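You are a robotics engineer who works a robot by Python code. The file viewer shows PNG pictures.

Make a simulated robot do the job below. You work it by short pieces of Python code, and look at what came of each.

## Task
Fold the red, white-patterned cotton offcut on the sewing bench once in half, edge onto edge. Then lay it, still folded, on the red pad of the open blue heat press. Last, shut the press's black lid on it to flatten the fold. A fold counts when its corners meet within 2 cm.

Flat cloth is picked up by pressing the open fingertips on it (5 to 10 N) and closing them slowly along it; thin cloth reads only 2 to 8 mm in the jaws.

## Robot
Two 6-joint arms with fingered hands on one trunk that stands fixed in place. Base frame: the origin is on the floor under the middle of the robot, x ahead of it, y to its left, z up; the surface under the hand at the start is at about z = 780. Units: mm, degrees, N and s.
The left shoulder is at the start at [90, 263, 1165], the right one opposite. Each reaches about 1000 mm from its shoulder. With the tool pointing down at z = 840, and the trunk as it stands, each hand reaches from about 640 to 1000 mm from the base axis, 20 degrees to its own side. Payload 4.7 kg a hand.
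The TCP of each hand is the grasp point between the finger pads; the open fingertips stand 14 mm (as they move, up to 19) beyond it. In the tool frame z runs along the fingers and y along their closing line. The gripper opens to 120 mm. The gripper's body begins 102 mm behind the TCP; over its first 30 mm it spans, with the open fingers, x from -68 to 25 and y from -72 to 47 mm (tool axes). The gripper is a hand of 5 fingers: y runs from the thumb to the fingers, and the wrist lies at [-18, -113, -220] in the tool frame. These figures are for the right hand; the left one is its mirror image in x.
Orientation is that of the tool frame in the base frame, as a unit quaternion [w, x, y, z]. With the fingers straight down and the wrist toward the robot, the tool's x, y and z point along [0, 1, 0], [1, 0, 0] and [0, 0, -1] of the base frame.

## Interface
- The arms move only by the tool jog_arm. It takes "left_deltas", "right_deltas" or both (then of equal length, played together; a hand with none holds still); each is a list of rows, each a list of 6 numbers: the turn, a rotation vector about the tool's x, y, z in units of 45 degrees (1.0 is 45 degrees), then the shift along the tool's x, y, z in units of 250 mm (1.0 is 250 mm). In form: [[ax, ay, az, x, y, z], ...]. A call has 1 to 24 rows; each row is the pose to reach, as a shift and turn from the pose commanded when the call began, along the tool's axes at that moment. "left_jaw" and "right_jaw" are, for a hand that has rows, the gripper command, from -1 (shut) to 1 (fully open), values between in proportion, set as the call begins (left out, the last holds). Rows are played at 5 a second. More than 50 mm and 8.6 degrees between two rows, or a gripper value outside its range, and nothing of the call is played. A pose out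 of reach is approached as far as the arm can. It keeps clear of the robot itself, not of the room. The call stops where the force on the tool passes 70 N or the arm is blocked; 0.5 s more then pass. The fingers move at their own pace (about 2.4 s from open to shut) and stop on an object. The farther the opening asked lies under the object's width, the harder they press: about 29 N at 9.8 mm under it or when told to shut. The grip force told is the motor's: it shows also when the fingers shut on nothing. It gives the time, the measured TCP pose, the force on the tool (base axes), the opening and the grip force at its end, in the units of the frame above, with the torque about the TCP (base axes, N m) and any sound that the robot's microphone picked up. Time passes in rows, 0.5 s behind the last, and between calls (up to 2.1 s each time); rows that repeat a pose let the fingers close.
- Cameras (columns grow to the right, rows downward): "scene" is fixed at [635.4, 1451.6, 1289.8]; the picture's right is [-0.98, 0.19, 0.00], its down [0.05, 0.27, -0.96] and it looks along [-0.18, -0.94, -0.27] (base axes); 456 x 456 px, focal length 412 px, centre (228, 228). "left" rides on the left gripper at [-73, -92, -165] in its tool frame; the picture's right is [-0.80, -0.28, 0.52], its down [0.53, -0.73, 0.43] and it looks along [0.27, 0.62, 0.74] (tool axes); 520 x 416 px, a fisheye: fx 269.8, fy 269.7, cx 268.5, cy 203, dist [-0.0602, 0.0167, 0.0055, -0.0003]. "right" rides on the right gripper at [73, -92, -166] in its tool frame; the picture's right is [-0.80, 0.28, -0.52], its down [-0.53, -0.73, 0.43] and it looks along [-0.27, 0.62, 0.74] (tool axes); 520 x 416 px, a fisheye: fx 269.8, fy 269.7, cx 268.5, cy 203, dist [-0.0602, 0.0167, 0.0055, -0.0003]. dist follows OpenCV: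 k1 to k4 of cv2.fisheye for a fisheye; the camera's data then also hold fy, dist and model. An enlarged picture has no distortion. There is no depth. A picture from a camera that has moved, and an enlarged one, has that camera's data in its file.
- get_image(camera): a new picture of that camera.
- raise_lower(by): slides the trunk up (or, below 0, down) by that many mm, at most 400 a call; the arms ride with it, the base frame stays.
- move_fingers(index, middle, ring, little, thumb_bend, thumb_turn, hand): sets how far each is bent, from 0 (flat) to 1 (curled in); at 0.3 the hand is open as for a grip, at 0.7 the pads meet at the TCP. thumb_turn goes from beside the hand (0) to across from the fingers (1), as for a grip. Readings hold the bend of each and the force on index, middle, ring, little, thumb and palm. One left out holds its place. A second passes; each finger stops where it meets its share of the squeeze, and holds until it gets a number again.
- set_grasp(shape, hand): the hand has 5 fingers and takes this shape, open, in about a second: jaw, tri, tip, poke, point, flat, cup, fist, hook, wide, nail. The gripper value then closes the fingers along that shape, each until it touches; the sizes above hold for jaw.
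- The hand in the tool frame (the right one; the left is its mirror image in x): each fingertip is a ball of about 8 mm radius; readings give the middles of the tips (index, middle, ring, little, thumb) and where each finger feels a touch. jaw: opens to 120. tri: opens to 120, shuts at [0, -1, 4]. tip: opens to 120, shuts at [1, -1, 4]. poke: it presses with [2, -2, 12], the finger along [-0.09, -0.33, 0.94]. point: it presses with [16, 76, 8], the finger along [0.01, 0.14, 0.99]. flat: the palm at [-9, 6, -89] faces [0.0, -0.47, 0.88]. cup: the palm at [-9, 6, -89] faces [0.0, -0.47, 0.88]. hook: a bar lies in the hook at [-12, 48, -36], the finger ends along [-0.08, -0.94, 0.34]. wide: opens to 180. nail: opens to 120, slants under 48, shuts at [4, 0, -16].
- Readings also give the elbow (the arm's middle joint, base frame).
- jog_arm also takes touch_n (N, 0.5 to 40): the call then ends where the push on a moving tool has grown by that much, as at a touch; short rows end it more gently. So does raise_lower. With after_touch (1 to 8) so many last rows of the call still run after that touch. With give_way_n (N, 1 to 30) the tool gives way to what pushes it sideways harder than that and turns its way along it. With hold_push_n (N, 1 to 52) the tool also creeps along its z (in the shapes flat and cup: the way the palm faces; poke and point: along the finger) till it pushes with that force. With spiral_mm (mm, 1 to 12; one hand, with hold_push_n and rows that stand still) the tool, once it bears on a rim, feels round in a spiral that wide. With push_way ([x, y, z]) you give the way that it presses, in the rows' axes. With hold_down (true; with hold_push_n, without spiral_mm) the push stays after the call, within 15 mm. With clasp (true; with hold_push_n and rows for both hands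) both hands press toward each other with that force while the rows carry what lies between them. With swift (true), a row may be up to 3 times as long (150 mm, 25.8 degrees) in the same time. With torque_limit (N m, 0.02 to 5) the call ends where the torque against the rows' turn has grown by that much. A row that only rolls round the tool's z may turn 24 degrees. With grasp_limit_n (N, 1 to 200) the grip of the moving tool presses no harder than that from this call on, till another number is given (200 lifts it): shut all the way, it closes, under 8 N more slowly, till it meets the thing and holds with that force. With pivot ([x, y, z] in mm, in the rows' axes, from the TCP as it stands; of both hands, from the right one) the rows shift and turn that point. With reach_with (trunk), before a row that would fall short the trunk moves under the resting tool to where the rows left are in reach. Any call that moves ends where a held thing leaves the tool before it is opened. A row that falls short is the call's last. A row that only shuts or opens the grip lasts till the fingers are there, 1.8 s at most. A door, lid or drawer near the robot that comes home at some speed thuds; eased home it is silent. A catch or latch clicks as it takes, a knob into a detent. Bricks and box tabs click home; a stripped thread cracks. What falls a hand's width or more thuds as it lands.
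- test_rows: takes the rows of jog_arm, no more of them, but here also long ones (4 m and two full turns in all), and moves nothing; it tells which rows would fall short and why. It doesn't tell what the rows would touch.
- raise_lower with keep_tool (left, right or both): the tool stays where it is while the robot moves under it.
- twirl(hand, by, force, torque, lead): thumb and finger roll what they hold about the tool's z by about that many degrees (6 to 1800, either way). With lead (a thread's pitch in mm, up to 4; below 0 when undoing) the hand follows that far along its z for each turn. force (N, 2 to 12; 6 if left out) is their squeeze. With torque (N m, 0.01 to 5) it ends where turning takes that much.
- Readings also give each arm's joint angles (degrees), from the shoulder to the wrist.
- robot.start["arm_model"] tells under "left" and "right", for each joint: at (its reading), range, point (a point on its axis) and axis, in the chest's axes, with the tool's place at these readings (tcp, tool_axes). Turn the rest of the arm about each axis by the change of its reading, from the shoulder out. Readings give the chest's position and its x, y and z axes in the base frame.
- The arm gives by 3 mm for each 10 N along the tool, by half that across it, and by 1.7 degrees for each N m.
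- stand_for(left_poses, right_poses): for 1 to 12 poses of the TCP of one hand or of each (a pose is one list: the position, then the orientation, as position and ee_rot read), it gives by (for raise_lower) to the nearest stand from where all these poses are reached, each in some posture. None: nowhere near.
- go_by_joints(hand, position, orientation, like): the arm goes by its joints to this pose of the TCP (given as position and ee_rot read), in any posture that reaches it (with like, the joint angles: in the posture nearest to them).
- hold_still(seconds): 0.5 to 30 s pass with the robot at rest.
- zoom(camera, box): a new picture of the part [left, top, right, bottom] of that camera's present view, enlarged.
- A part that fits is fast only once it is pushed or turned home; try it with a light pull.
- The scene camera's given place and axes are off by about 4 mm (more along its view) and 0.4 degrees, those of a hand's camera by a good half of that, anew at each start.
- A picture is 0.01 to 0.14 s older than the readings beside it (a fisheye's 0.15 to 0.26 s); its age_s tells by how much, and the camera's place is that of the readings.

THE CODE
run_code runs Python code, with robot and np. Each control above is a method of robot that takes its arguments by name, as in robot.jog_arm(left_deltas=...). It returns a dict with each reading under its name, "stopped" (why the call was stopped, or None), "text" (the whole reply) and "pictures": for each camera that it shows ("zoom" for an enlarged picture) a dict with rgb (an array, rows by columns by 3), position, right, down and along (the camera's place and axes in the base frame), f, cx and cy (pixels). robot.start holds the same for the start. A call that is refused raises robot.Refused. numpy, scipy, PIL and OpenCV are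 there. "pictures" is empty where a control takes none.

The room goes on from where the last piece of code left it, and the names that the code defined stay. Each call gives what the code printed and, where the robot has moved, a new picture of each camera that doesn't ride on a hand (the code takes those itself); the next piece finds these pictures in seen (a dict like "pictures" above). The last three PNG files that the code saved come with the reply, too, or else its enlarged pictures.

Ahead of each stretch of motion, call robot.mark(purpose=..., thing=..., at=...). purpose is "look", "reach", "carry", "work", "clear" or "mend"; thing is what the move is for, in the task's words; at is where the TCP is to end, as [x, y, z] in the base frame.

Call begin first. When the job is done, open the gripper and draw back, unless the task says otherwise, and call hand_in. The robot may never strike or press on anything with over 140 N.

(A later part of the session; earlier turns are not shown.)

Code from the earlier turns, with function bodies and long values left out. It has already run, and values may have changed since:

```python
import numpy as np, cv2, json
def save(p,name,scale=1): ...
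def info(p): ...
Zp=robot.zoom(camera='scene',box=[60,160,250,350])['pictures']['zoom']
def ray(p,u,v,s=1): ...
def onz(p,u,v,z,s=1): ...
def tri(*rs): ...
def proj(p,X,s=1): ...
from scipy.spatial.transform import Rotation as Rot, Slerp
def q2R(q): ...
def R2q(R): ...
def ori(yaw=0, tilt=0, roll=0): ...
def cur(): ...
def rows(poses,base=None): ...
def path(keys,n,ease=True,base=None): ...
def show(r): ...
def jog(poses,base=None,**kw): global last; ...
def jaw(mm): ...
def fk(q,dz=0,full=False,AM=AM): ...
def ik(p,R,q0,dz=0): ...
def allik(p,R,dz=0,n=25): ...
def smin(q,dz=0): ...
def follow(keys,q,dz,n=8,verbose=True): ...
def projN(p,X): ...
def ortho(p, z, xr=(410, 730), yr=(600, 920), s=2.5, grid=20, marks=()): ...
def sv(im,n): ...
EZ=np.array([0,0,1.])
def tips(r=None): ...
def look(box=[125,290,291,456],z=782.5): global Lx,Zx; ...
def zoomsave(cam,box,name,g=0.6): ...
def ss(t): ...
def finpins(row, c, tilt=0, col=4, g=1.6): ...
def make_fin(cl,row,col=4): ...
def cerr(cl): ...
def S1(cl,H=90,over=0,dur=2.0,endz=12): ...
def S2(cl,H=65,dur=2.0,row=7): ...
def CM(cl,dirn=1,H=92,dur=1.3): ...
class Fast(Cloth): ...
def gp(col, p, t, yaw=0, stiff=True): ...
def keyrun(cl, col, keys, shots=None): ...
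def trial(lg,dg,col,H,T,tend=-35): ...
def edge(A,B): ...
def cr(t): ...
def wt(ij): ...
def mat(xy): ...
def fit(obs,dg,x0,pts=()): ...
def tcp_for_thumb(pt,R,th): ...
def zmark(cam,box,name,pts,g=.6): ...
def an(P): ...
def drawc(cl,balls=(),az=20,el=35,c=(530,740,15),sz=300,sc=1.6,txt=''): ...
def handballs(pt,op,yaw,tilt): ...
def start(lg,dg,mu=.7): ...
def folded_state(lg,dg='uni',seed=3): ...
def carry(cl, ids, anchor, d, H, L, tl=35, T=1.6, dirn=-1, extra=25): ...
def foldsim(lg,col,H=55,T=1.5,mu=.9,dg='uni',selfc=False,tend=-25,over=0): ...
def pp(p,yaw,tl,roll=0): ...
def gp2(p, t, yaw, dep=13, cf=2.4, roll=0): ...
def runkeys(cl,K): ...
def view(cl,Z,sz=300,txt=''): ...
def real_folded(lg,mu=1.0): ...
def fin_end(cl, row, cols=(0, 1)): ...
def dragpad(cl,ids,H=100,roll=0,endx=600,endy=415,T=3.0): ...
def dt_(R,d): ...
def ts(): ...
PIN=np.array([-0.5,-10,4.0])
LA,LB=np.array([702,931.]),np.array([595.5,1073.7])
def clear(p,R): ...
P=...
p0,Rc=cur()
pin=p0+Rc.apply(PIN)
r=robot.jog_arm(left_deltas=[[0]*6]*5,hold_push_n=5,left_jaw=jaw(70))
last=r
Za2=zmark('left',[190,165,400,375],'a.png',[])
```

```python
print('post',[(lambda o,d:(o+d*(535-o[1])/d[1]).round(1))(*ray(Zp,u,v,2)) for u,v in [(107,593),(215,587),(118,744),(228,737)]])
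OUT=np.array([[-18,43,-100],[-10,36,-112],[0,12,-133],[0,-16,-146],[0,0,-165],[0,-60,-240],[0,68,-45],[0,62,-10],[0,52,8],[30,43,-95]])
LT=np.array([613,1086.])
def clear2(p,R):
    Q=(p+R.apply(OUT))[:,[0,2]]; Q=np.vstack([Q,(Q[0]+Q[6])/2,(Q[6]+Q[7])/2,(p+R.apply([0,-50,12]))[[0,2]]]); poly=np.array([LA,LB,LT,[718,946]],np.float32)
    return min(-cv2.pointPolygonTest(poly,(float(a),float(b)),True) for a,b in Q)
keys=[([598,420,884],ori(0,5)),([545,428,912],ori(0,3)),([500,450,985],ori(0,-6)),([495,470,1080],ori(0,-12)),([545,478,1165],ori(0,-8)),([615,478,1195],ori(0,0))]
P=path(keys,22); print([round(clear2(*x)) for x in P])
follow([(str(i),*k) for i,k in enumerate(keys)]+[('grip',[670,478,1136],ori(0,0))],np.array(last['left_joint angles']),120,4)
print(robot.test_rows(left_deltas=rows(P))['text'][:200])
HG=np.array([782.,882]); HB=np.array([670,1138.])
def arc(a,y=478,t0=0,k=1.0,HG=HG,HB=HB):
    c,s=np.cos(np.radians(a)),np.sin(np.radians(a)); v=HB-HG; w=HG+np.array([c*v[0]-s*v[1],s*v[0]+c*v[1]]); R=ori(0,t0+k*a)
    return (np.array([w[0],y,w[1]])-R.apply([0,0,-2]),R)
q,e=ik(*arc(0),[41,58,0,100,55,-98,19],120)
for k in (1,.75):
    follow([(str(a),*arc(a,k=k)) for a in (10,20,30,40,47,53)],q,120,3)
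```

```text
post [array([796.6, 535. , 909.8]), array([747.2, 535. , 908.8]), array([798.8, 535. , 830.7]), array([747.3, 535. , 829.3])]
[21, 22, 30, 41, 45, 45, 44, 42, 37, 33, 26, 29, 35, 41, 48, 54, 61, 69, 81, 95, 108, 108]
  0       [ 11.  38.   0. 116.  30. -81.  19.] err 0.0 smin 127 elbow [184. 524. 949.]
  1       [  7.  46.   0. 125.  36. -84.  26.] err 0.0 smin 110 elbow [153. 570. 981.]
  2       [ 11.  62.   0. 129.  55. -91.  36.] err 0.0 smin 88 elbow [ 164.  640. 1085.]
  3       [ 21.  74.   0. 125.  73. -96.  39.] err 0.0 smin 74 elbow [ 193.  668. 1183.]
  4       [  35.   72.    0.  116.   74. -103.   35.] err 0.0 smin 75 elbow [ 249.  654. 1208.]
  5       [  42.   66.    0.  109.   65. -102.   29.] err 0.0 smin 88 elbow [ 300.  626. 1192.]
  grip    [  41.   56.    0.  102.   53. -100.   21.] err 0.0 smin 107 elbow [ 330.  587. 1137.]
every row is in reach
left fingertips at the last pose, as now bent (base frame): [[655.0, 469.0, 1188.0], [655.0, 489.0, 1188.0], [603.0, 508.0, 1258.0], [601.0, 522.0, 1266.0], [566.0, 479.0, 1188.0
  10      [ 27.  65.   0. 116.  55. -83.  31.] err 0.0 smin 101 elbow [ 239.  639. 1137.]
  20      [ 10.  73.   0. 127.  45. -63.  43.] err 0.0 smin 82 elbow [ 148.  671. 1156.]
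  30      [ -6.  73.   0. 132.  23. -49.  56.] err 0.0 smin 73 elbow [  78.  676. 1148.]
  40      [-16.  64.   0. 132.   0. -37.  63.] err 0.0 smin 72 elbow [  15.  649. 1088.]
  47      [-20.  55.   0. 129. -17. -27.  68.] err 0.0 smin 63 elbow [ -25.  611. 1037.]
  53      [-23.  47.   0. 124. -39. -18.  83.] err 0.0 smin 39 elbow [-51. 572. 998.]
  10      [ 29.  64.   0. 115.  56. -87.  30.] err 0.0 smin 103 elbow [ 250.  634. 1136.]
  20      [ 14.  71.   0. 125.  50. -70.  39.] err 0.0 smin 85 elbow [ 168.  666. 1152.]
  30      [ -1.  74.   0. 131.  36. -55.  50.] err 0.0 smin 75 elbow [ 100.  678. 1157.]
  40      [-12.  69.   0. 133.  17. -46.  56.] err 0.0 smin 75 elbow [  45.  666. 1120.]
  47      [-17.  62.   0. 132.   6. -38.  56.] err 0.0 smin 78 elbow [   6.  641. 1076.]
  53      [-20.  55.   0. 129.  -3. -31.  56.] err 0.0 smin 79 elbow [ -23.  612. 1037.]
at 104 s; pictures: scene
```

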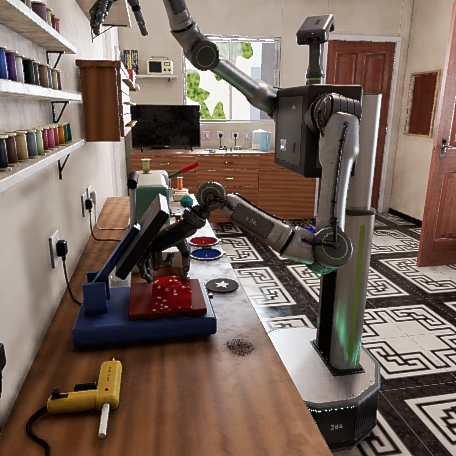

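```python
p0,Rc=cur()
P=[(p0+5*EZ,ori(0,2))]; P+=path([([598,420,885],ori(0,5)),([545,430,914],ori(0,3)),([505,455,975],ori(0,-5))],8,base=P[-1])
print([round(clear2(*x)) for x in P])
robot.mark(purpose='clear',thing='folded cotton offcut on the red pad',at=[505,455,975])
r=jog(P)
look(box=[115,250,225,360])
Za2=zmark('left',[220,130,440,350],'a.png',[])
sv(np.hstack([ortho(Lx,850,xr=(490,720),yr=(370,630),s=3),ortho(Zx,850,xr=(490,720),yr=(370,630),s=3)]),'o.png')
```

```text
[19, 20, 23, 34, 44, 43, 41, 39, 39]
t 106.9 stopped None
  position [504.1, 456.1, 971.9]
  ee_rot [-0.027, 0.707, 0.706, -0.031]
  wrist_force [0.4, -1.1, 0.4]
  moment [0.0, 0.0, 0.0]
  gripper_width 69.4
  finger_force 0.1
  finger forces [0.1, 0.1, 0.0, 0.0, 0.1, 0.0]
  fingertips [[-9.7, 43.0, 4.5], [9.8, 42.8, 5.4], [29.0, -7.6, -65.9], [43.5, -10.0, -73.6], [0.5, -43.9, 3.5]]
  joint angles [8.7, 61.9, 0.0, 128.7, 52.8, -87.6, 35.8]
  elbow [152.8, 639.9, 1080.4]
  left joints allow a turn about the tool's z of [100.0, -30.0]
  trunk travel left (down, up) [-750.0, 190.0]
  chest position [4.3, 3.2, 1273.2]
at 107 s; pictures: scene, z.png, a.png, o.png
```

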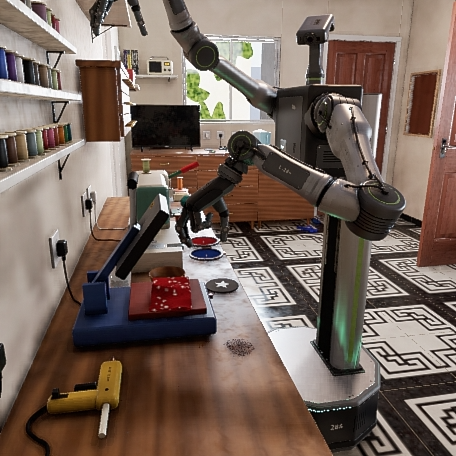

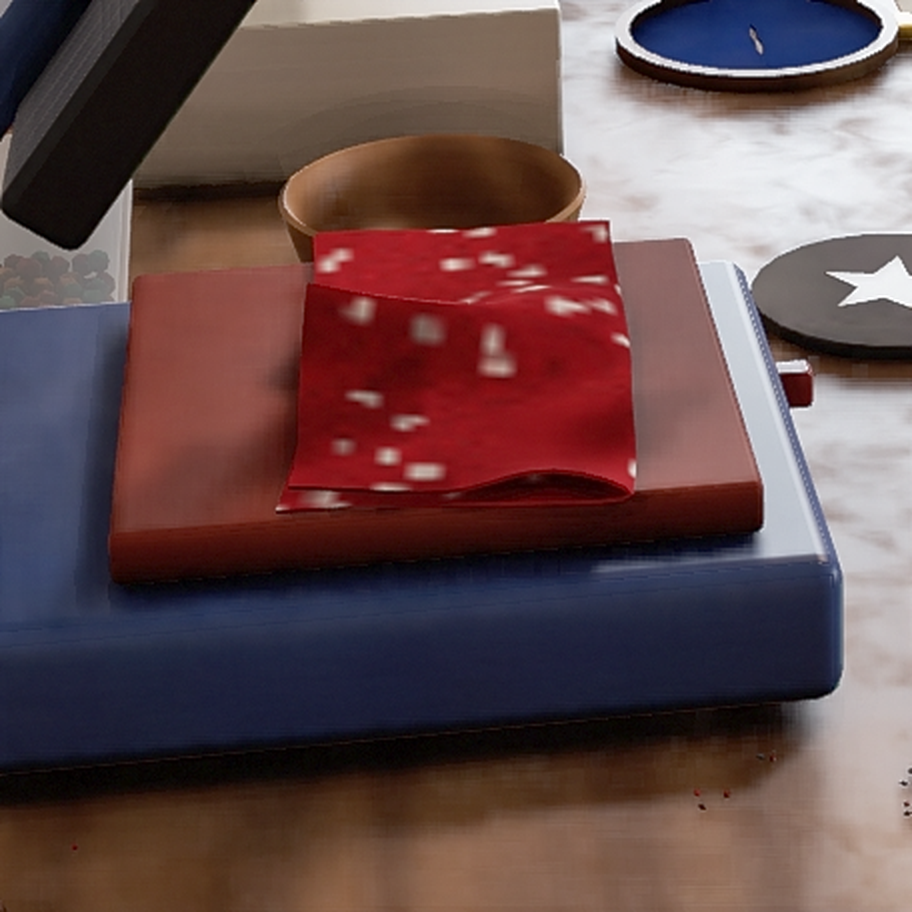

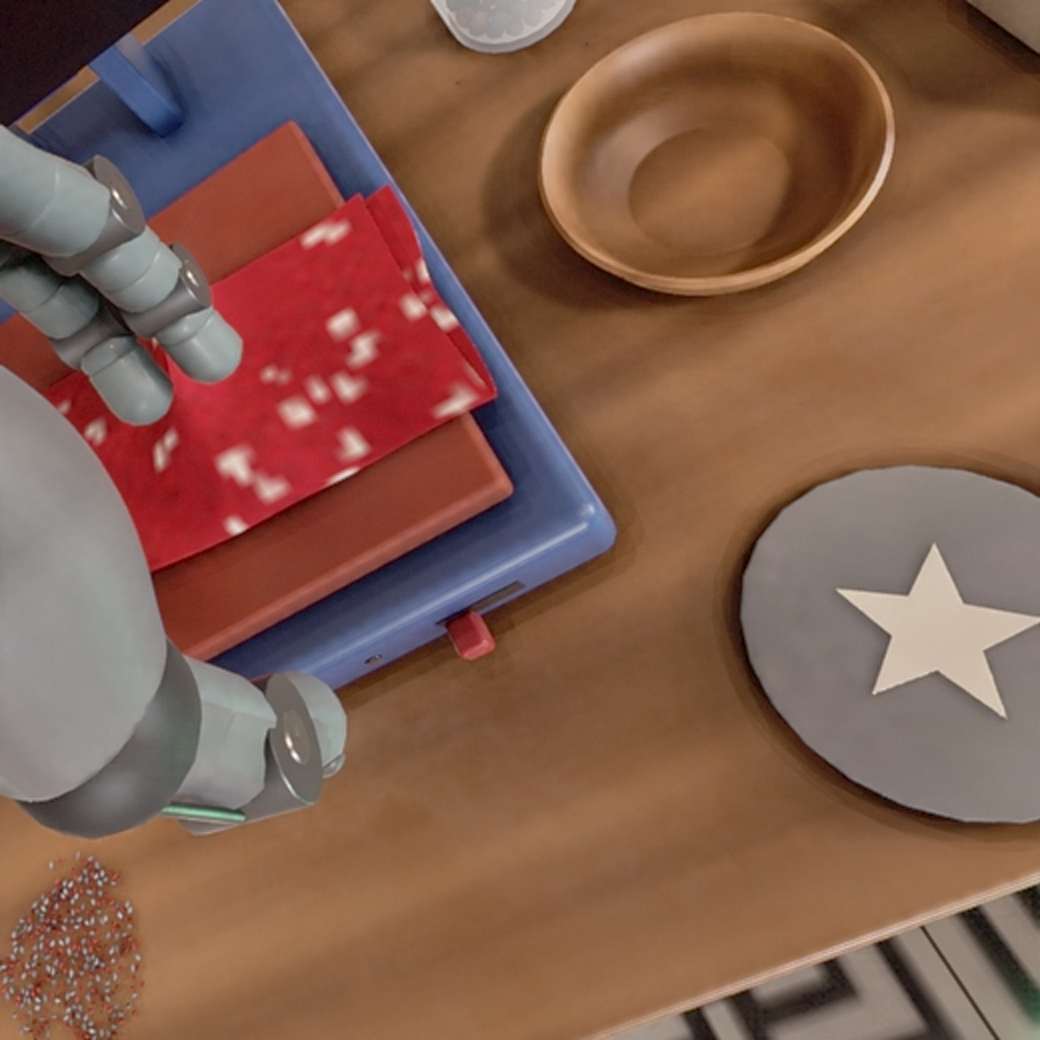

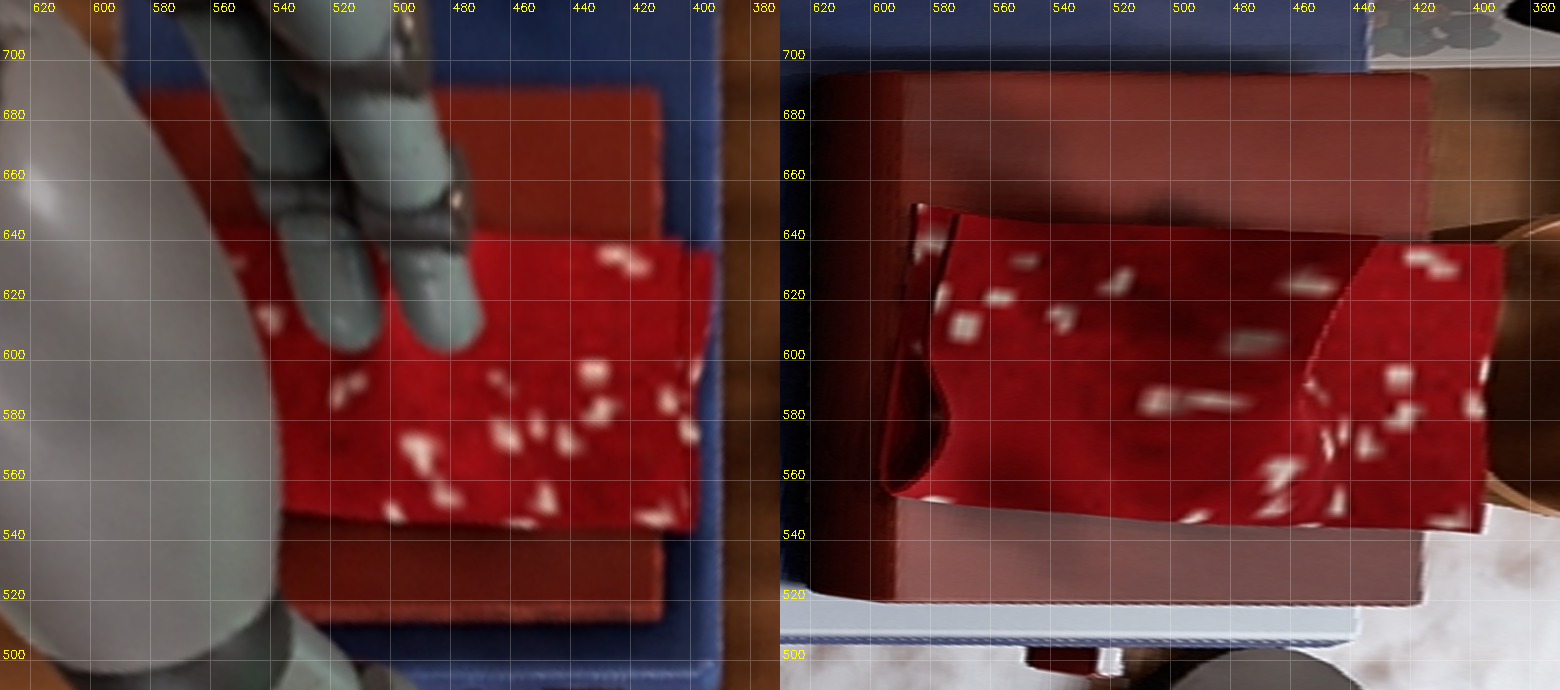

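```python
P=path([([492,470,1080],ori(0,-12))],5,ease=False)
robot.mark(purpose='reach',thing="handle of the press's black lid",at=[492,470,1080])
r=jog(P)
Za3=zmark('left',[235,150,385,300],'a.png',[])
Lx=robot.get_image(camera='left')['pictures']['left']; save(Lx,'l.png',2)
Zb3=zmark('scene',[135,265,201,331],'b.png',[])
```

```text
t 108.5 stopped None
  position [490.7, 469.3, 1079.4]
  ee_rot [-0.073, 0.704, 0.702, -0.074]
  wrist_force [0.5, 0.2, 0.8]
  moment [0.01, -0.01, -0.01]
  gripper_width 69.4
  finger_force 0.0
  finger forces [0.0, 0.0, 0.0, 0.0, 0.1, 0.0]
  fingertips [[-9.7, 43.0, 4.5], [9.8, 42.8, 5.4], [29.0, -7.6, -65.9], [43.5, -10.0, -73.6], [0.5, -43.9, 3.5]]
  joint angles [20.5, 75.2, 0.0, 126.2, 73.3, -95.0, 40.5]
  elbow [186.9, 672.3, 1191.6]
  left joints allow a turn about the tool's z of [90.0, -20.0]
  trunk travel left (down, up) [-750.0, 190.0]
  chest position [4.5, 3.3, 1273.2]
at 109 s; pictures: scene, a.png, l.png, b.png
```

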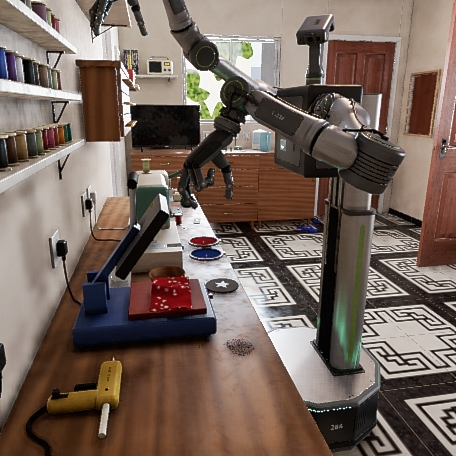

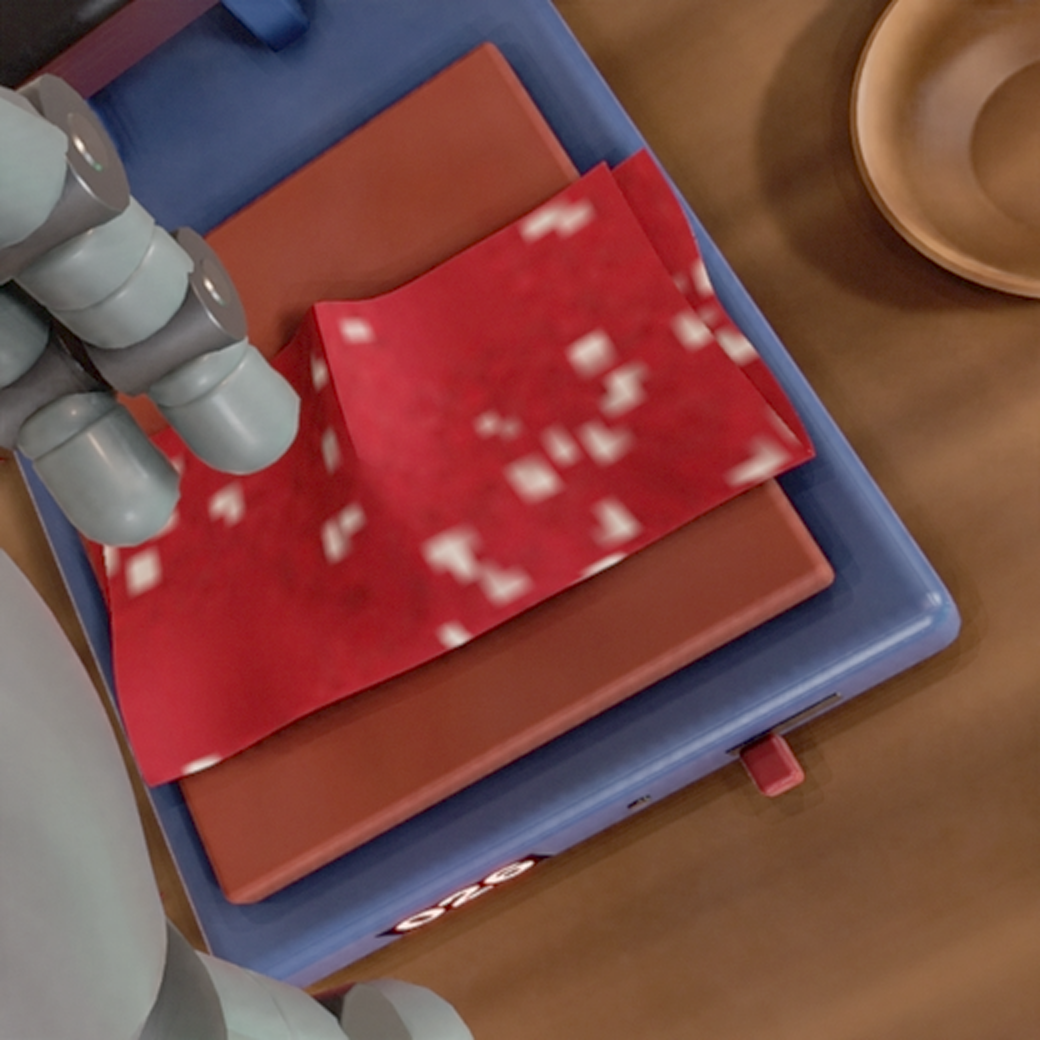

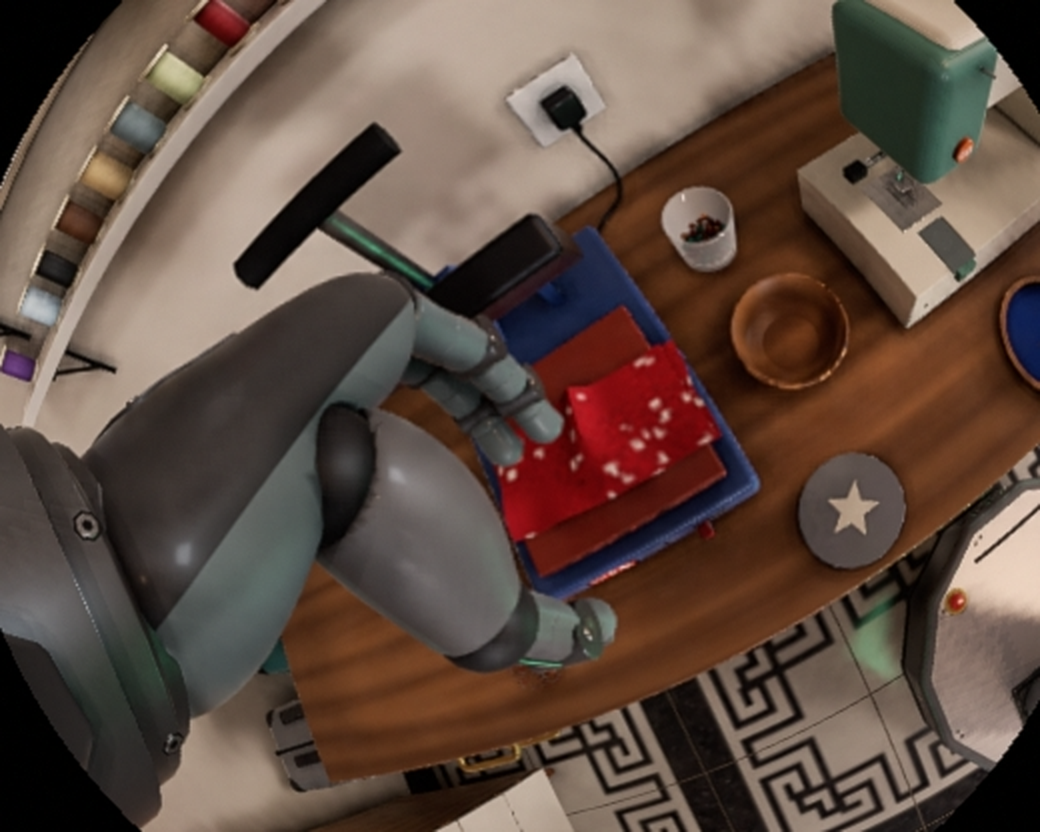

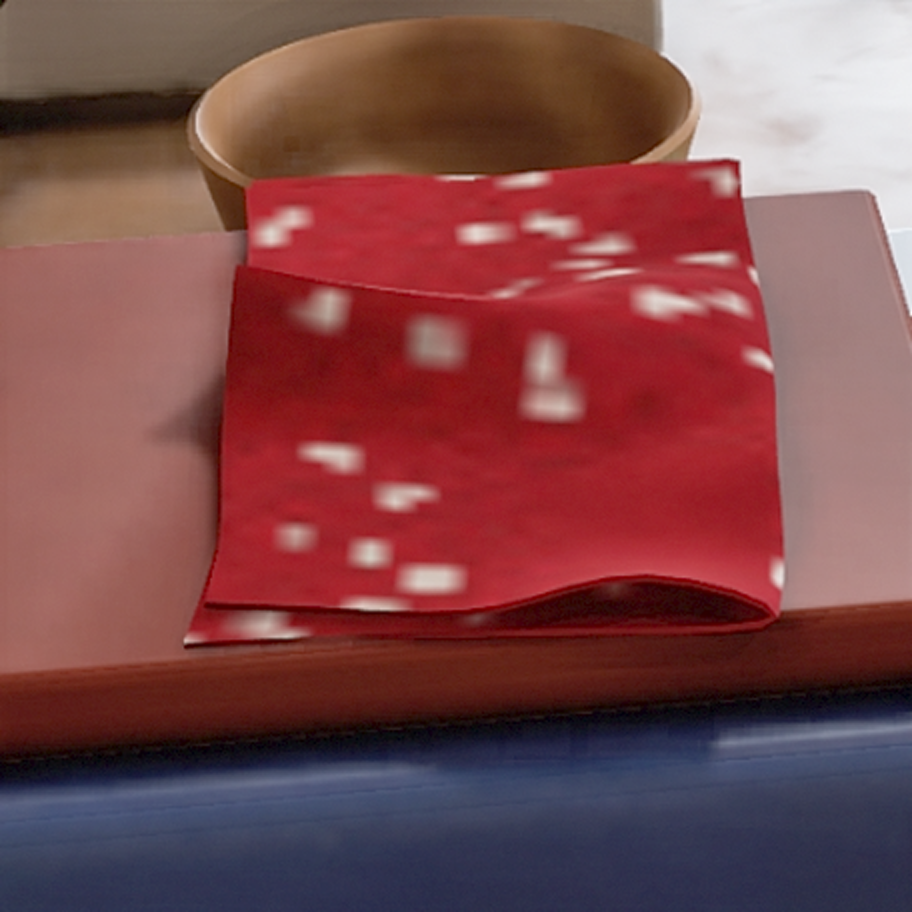

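```python
print('apex',tri(ray(Za3,314,302,2),ray(Zb3,236,265,2)))
print('crease head',tri(ray(Za3,815,456,2),ray(Zb3,739,159,2)),'crease tail',tri(ray(Za3,150,786,2),ray(Zb3,780,618,2)))
print('head top',onz(Za3,604,160,853,2).round(1),'head bottom',onz(Za3,645,148,851,2).round(1),'col3',onz(Za3,375,297,854,2).round(1),'col5',onz(Za3,275,357,854,2).round(1))
print('tail top',onz(Zb3,205,603,852,2).round(1),'tail bottom',onz(Zb3,185,644,849.5,2).round(1))
print('pad',[onz(Za3,u,v,847,2).round() .tolist() for u,v in [(490,42),(833,572),(232,897)]])
print('handle',tri(ray(Lx,243,277,2),ray(Zp,346,114,2)),tri(ray(Lx,387,137,2),ray(Zp,355,76,2)))
```

```text
apex (array([640.5, 485.5, 873.7]), [0.5, 0.5])
crease head (array([542.1, 398.8, 851.1]), [0.2, 0.2]) crease tail (array([554.8, 594.8, 850.5]), [0.2, 0.2])
head top [638.5 402.3 853. ] head bottom [635.8 391.8 851. ] col3 [641.2 474.  854. ] col5 [642.6 507.5 854. ]
tail top [648.5 574.  852. ] tail bottom [651.9 583.2 849.5]
pad [[693.0, 411.0, 847.0], [517.0, 410.0, 847.0], [518.0, 586.0, 847.0]]
handle (array([ 670.3,  555.2, 1137.7]), [1.2, 1.2]) (array([ 669. ,  444.1, 1137.7]), [1.5, 1.5])
at 109 s; pictures: none, as the robot has not moved
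```

```python
HG=np.array([775.,885]); HB=np.array([669.7,1137.7])
def arc(a,y=478,t0=-4,k=1.0,dr=0):
    c,s=np.cos(np.radians(a)),np.sin(np.radians(a)); v=(HB-HG)*(1+dr/np.linalg.norm(HB-HG)); w=HG+np.array([c*v[0]-s*v[1],s*v[0]+c*v[1]]); R=ori(0,t0+k*a)
    return (np.array([w[0],y,w[1]])-R.apply([0,0,-1.5]),R)
g=arc(0)
P=path([([535,476,1158],ori(0,-9)),([605,478,1188],ori(0,-5)),([660,478,1184],ori(0,-4)),(g[0]+[1,0,20],g[1]),g],16)
print([round(clear2(*x)) for x in P]); print(robot.test_rows(left_deltas=rows(P))['text'][:60])
robot.mark(purpose='reach',thing="handle of the press's black lid",at=g[0].round().tolist())
r=jog(P); print(tips())
Lx=robot.get_image(camera='left')['pictures']['left']; save(Lx,'l.png',2)
Zb3=zmark('scene',[90,130,200,240],'b.png',[(t,8) for t in tips()[[0,1,4]]])
```

```text
[42, 44, 50, 56, 60, 65, 72, 82, 93, 103, 98, 92, 85, 65, 50, 42]
every row is in reach
left fingertips at the last pose, as n
t 112.2 stopped None
  position [670.5, 477.2, 1136.5]
  ee_rot [-0.026, 0.708, 0.706, -0.022]
  wrist_force [-0.1, 0.5, -0.1]
  moment [-0.01, 0.01, 0.01]
  gripper_width 69.4
  finger_force 0.3
  finger forces [0.0, 0.1, 0.0, 0.1, 0.0, 0.0]
  fingertips [[-9.7, 43.0, 4.5], [9.8, 42.8, 5.4], [29.0, -7.6, -65.9], [43.5, -10.0, -73.6], [0.5, -43.9, 3.5]]
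  joint angles [43.8, 54.5, 0.0, 100.3, 53.2, -105.1, 19.9]
  elbow [342.1, 577.2, 1142.4]
  left joints allow a turn about the tool's z of [70.0, -20.0]
  trunk travel left (down, up) [-750.0, 190.0]
  chest position [6.3, 3.1, 1274.5]
[[ 713.1  467.4 1129. ]
 [ 712.9  486.9 1128.3]
 [ 667.5  505.8 1202.9]
 [ 665.6  520.3 1210.8]
 [ 626.5  477.8 1136. ]]
at 112 s; pictures: scene, l.png, b.png
```

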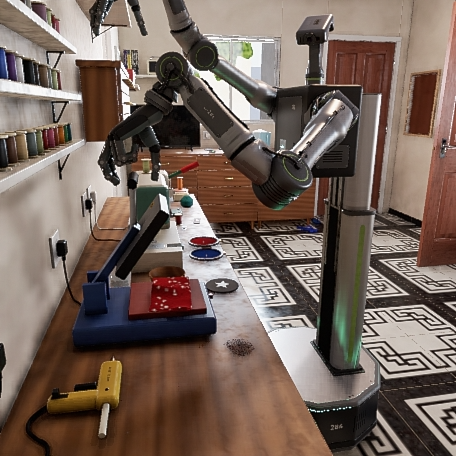

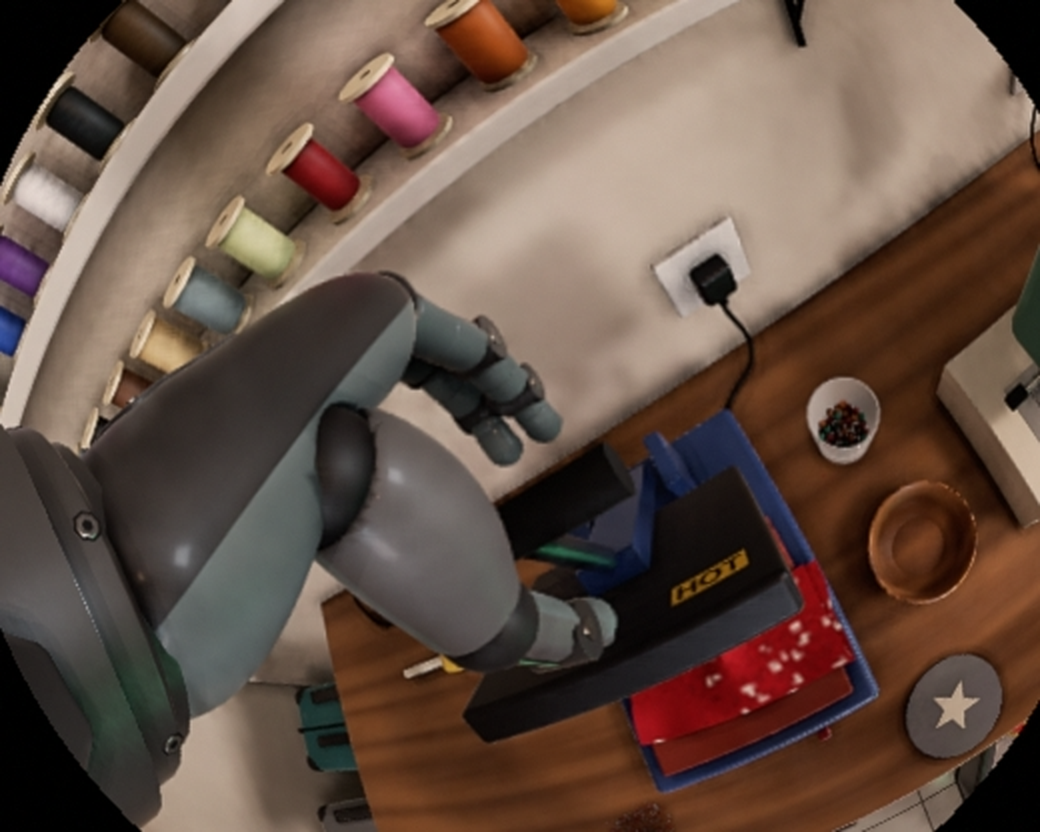

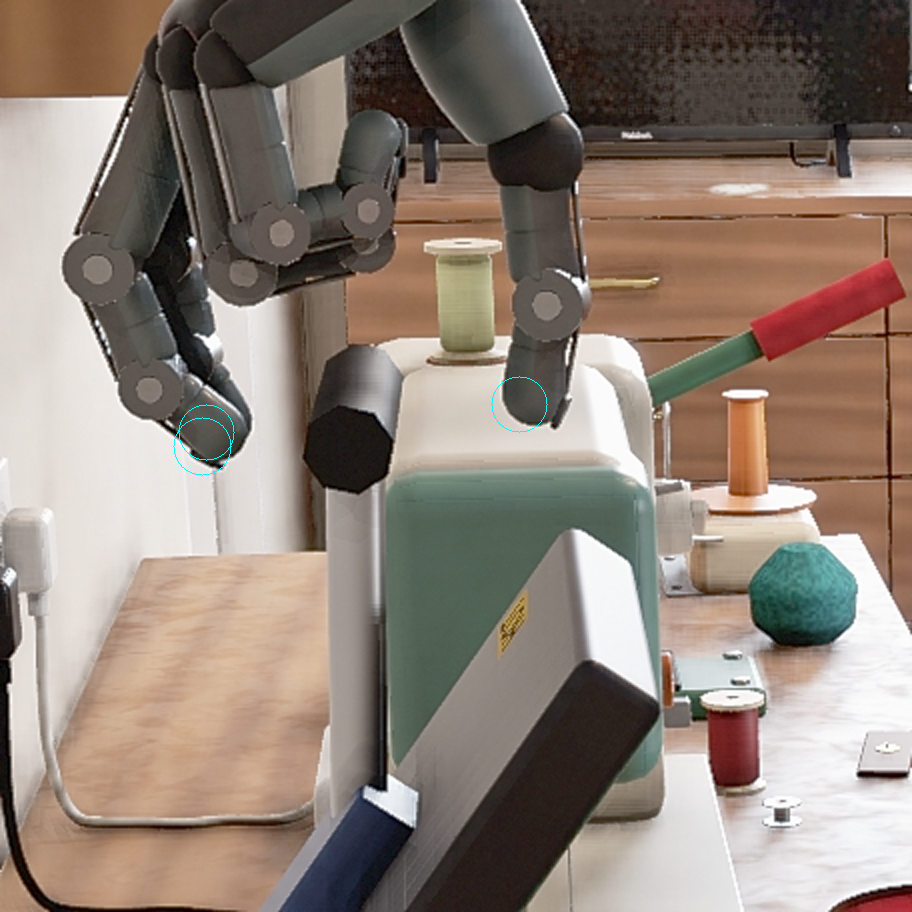

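```python
DEP=np.array([0,0,-3.5])
def arc(a,y=478,t0=-4,k=1.0,dr=0):
    c,s=np.cos(np.radians(a)),np.sin(np.radians(a)); v=(HB-HG)*(1+dr/np.linalg.norm(HB-HG)); w=HG+np.array([c*v[0]-s*v[1],s*v[0]+c*v[1]]); R=ori(0,t0+k*a)
    return (np.array([w[0],y,w[1]])-R.apply(DEP),R)
g=arc(0)
r=jog([g]*6,left_jaw=-1,grasp_limit_n=24); print(tips())
Zb3=zmark('scene',[90,130,200,240],'a.png',[])
if r['left_gripper_width']>12:
    P=[arc(a) for a in [1,3,5.5,8.5,11.5,14.5,17,19,20]]
    robot.mark(purpose='work',thing="shut the press's black lid",at=P[-1][0].round().tolist())
    r=jog(P,give_way_n=8); print(tips(), P[-1][0].round(1))
    Zb3=zmark('scene',[70,150,270,350],'b.png',[])
```

```text
t 114.1 stopped None
  position [668.7, 478.8, 1134.2]
  ee_rot [-0.025, 0.707, 0.706, -0.022]
  wrist_force [1.2, -0.1, -0.3]
  moment [-0.01, -0.01, 0.0]
  gripper_width 25.6
  finger_force 0.1
  finger forces [0.8, 0.3, 0.0, 0.0, 0.1, 0.0]
  fingertips [[-9.8, 24.4, 4.7], [11.8, 24.3, 4.8], [29.0, -7.6, -65.9], [43.5, -10.0, -73.6], [0.3, -20.4, 3.8]]
  joint angles [43.4, 54.6, 0.0, 100.4, 53.2, -104.9, 20.0]
  elbow [343.5, 578.6, 1145.7]
  left joints allow a turn about the tool's z of [70.0, -20.0]
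  trunk travel left (down, up) [-750.0, 190.0]
  chest position [6.5, 3.2, 1274.4]
[[ 692.7  469.  1127.8]
 [ 692.6  490.6 1127.8]
 [ 665.5  507.5 1200.6]
 [ 663.7  522.  1208.5]
 [ 648.1  479.1 1131.8]]
t 116.7 stopped None
  position [592.8, 477.8, 1081.8]
  ee_rot [0.1, 0.699, 0.702, 0.095]
  wrist_force [7.5, 0.3, 0.0]
  moment [-0.02, 0.1, 0.02]
  gripper_width 19.7
  finger_force 23.6
  finger forces [11.8, 9.7, 0.1, 0.1, 15.7, 0.0]
  fingertips [[-10.3, 23.2, 4.2], [11.4, 22.4, 5.8], [30.4, -5.9, -78.0], [43.6, -7.2, -83.7], [-0.5, -5.5, 0.6]]
  joint angles [13.3, 71.8, 0.0, 126.0, 49.2, -69.1, 41.0]
  elbow [164.1, 667.7, 1155.2]
  left joints allow a turn about the tool's z of [110.0, -40.0]
  trunk travel left (down, up) [-750.0, 190.0]
  chest position [7.3, 3.1, 1273.2]
[[ 616.3  467.6 1084.2]
 [ 615.9  489.3 1082.3]
 [ 565.7  508.7 1155. ]
 [ 562.9  521.9 1160. ]
 [ 587.7  477.3 1079.7]] [ 590.6  478.  1083.1]
at 117 s; pictures: scene, a.png, b.png
```

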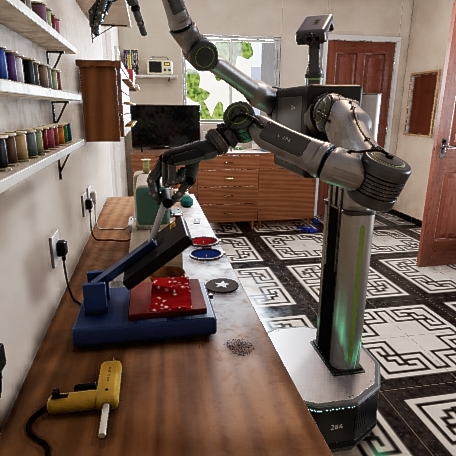

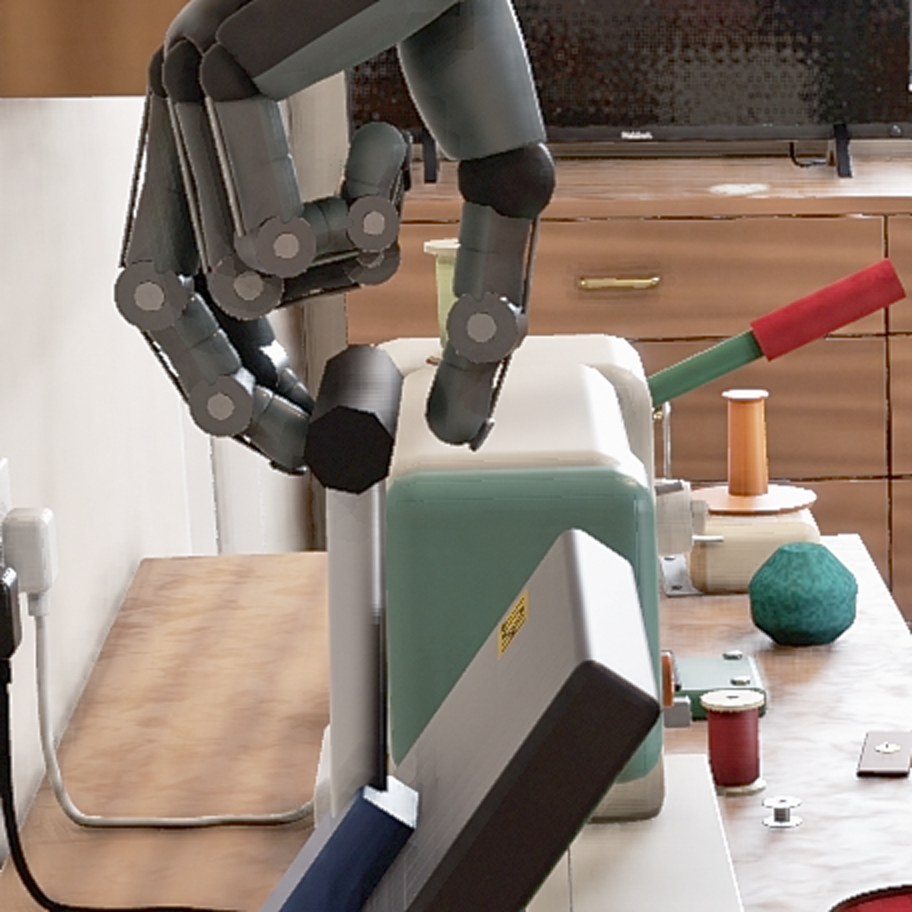

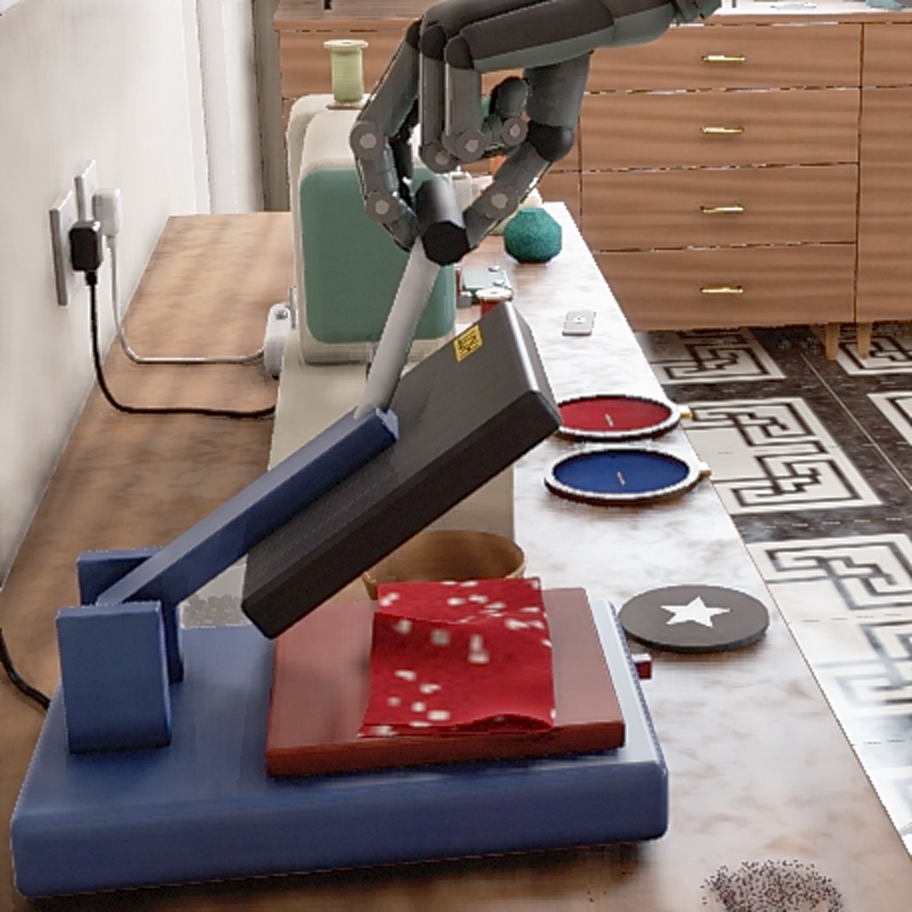

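```python
def ony(Z,u,v,y): o,d=ray(Z,u,v,2); return (o+d*(y-o[1])/d[1])[[0,2]]
A0=np.array([ony(Zp,526,264,585),ony(Zp,303,577,585),ony(Zp,346,114,553)]); A1=np.array([ony(Zb3,563,424,585),ony(Zb3,272,641,585),ony(Zb3,446,242,553)])
def rigid(A0,A1):
    a,b=A0-A0.mean(0),A1-A1.mean(0); th=np.arctan2((a[:,0]*b[:,1]-a[:,1]*b[:,0]).sum(),(a*b).sum()); R=np.array([[np.cos(th),-np.sin(th)],[np.sin(th),np.cos(th)]])
    return np.degrees(th),np.linalg.solve(np.eye(2)-R,A1.mean(0)-R@A0.mean(0))
print(A1.round(1),rigid(A0,A1), 'lid angle',np.degrees(np.arctan2(*(A1[0]-A1[1])[::-1]*[1,-1])))
p,R=cur(); print('bar in tool',R.inv().apply([A1[2][0]-p[0],0,A1[2][1]-p[2]]).round(1))
```

```text
[[ 545.6 1007.4]
 [ 689.8  905.5]
 [ 596.9 1092.9]] (np.float64(17.925272882247153), array([778.82386576, 880.77856214])) lid angle 35.25862441305818
bar in tool [-0.1  7.  -9.6]
at 117 s; pictures: none, as the robot has not moved
```

```python
HG3=np.array([778.5,478,882.])
def swing(a,base,inw=0):
    p,R=base; Q=Rot.from_euler('y',-a,degrees=True); v=p-HG3; v=v*np.array([1,0,1]); v=v*(1-inw/np.linalg.norm(v))
    return (HG3*[1,0,1]+[0,p[1],0]+Q.apply(v),Q*R)
b=cur(); P=[swing(a,b,min(1.5,a/4)) for a in [1.5,4,7,10,13,16,19,21.5,23.5,25,26.5,27.5,28.3]]
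print(P[-1][0].round(), P[-1][1].apply([0,0,1]).round(2)); print(robot.test_rows(left_deltas=rows(P))['text'][:60])
robot.mark(purpose='work',thing="shut the press's black lid",at=P[-1][0].round().tolist())
r=jog(P,give_way_n=10); print(tips())
Zb3=zmark('scene',[110,240,230,360],'b.png',[])
Lx=robot.get_image(camera='left')['pictures']['left']; save(Lx,'l.png',2)
```

```text
[522. 478. 969.] [ 0.7  -0.01 -0.72]
every row is in reach
left fingertips at the last pose, as n
t 119.8 stopped None
  position [526.3, 477.7, 968.6]
  ee_rot [0.283, 0.647, 0.65, 0.28]
  wrist_force [7.9, 0.5, -0.4]
  moment [-0.06, 0.04, -0.05]
  gripper_width 18.0
  finger_force 24.2
  finger forces [10.5, 8.6, 0.0, 0.1, 13.1, 0.1]
  fingertips [[-10.1, 20.0, 2.7], [11.6, 18.6, 4.3], [30.4, -5.9, -78.0], [43.6, -7.2, -83.7], [-0.3, -3.1, 0.2]]
  joint angles [-19.6, 53.1, 0.0, 128.6, -15.0, -27.1, 65.8]
  elbow [-23.3, 603.2, 1028.0]
  left joints allow a turn about the tool's z of [20.0, -100.0]
  trunk travel left (down, up) [-750.0, 190.0]
  chest position [6.4, 2.6, 1273.1]
[[ 542.   467.7  981.4]
 [ 542.1  489.4  979.2]
 [ 465.2  508.2 1017.4]
 [ 460.1  521.4 1020.3]
 [ 524.3  477.4  966.2]]
at 120 s; pictures: scene, b.png, l.png
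```

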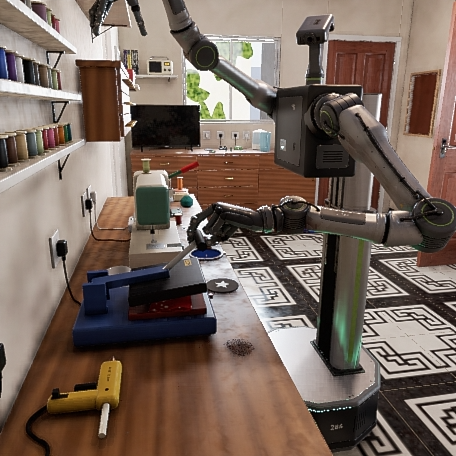

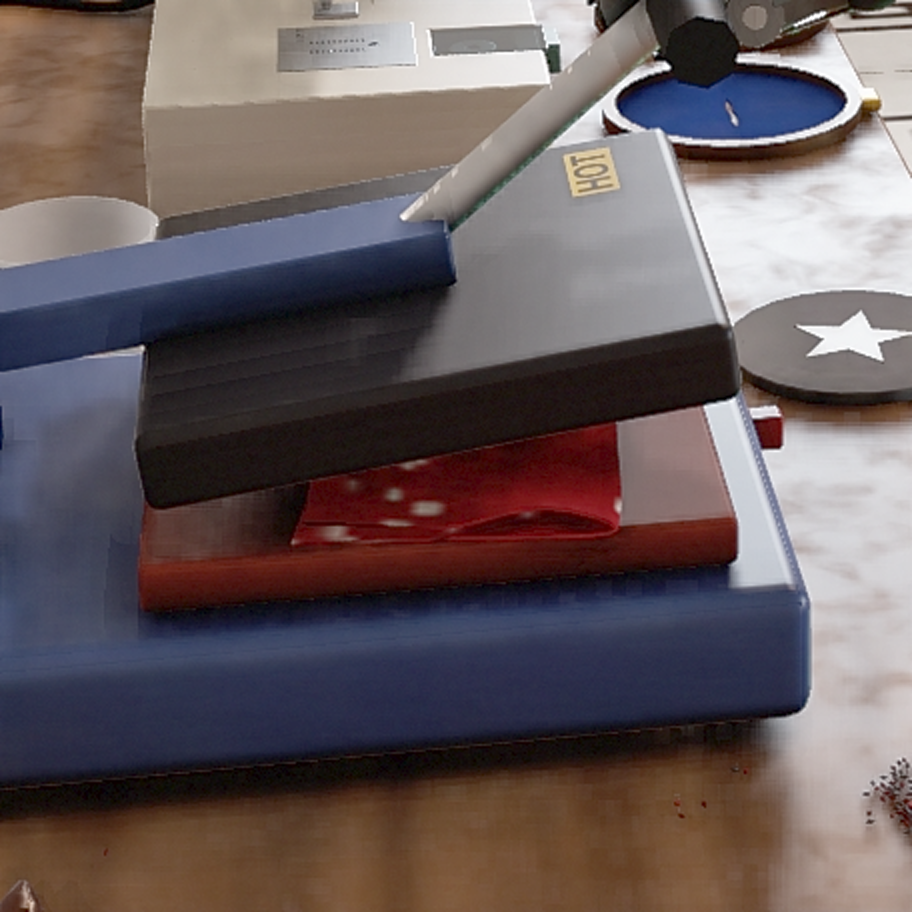

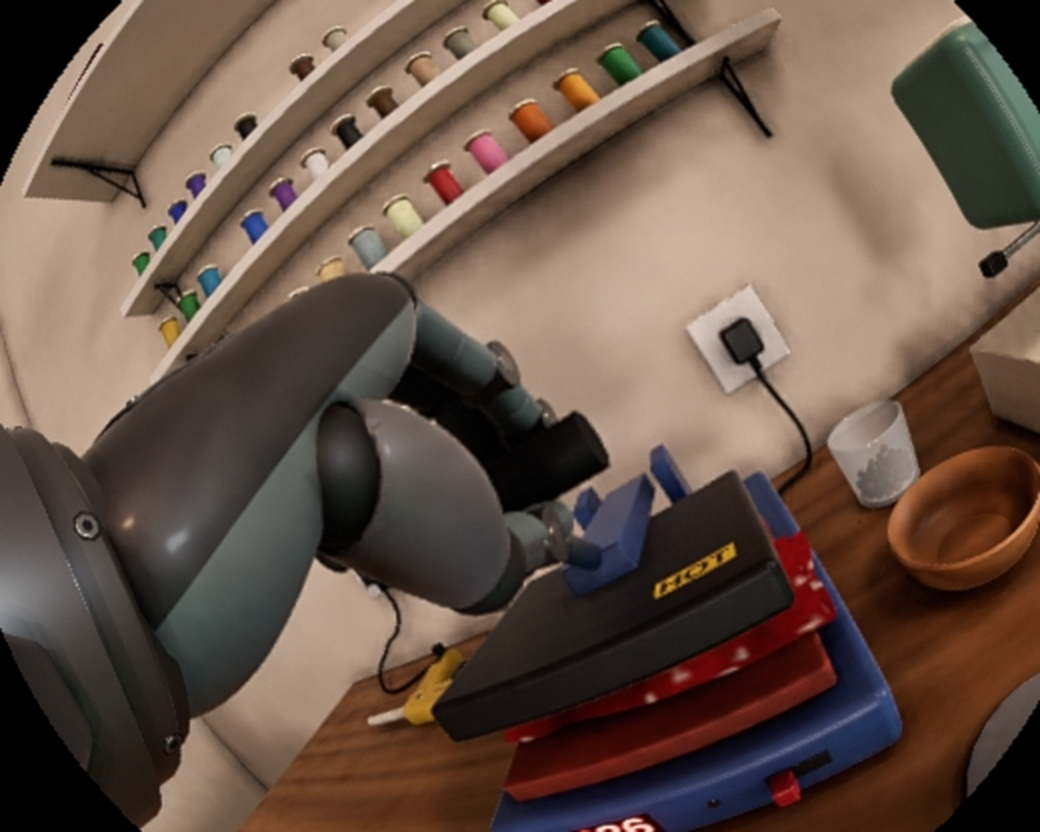

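```python
Za3=zmark('left',[360,240,440,320],'c.png',[])
A2=np.array([ony(Zb3,739,396,585),ony(Zb3,152,508,585)]); print(A2.round(1), np.degrees(np.arctan2(A2[0,1]-A2[1,1],A2[1,0]-A2[0,0])))
b=cur(); P=[swing(a,b,min(1.0,a/2)) for a in [1,2,3,4,4.8,5.5,6.1,6.7,7.3,7.9,8.5,9.1]]
robot.mark(purpose='work',thing="shut the press's black lid",at=P[7][0].round().tolist())
r=jog(P,touch_n=16); print(tips()); print([l for l in r['text'].split('\n') if 'sound' in l or 'click' in l])
Zb3=zmark('scene',[110,240,230,360],'b.png',[])
Za4=zmark('left',[330,220,450,340],'a.png',[])
```

```text
[[516.6 886.7]
 [691.6 866.1]] 6.721552149899257
t 122.8 stopped None
  position [518.1, 477.6, 927.7]
  ee_rot [0.335, 0.623, 0.626, 0.328]
  wrist_force [11.3, 0.3, 3.3]
  moment [-0.11, 0.16, 0.03]
  gripper_width 13.7
  finger_force 24.1
  finger forces [15.3, 9.4, 0.0, 0.1, 13.6, 0.0]
  fingertips [[-9.7, 20.0, 4.1], [9.8, 17.3, 2.9], [30.4, -5.9, -78.0], [43.6, -7.2, -83.7], [-0.4, 0.3, -1.5]]
  joint angles [-22.1, 42.3, 0.0, 120.3, -56.1, -13.6, 96.1]
  elbow [-54.1, 548.6, 975.3]
  left joints allow a turn about the tool's z of [10.0, -140.0]
  trunk travel left (down, up) [-750.0, 190.0]
  chest position [6.5, 2.2, 1273.2]
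  heard click
[[532.7 468.  942.1]
 [530.2 487.5 940.3]
 [450.2 508.5 966.2]
 [444.8 521.7 968.2]
 [517.  477.2 928.8]]
['heard: click']
at 123 s; pictures: scene, c.png, b.png, a.png
```

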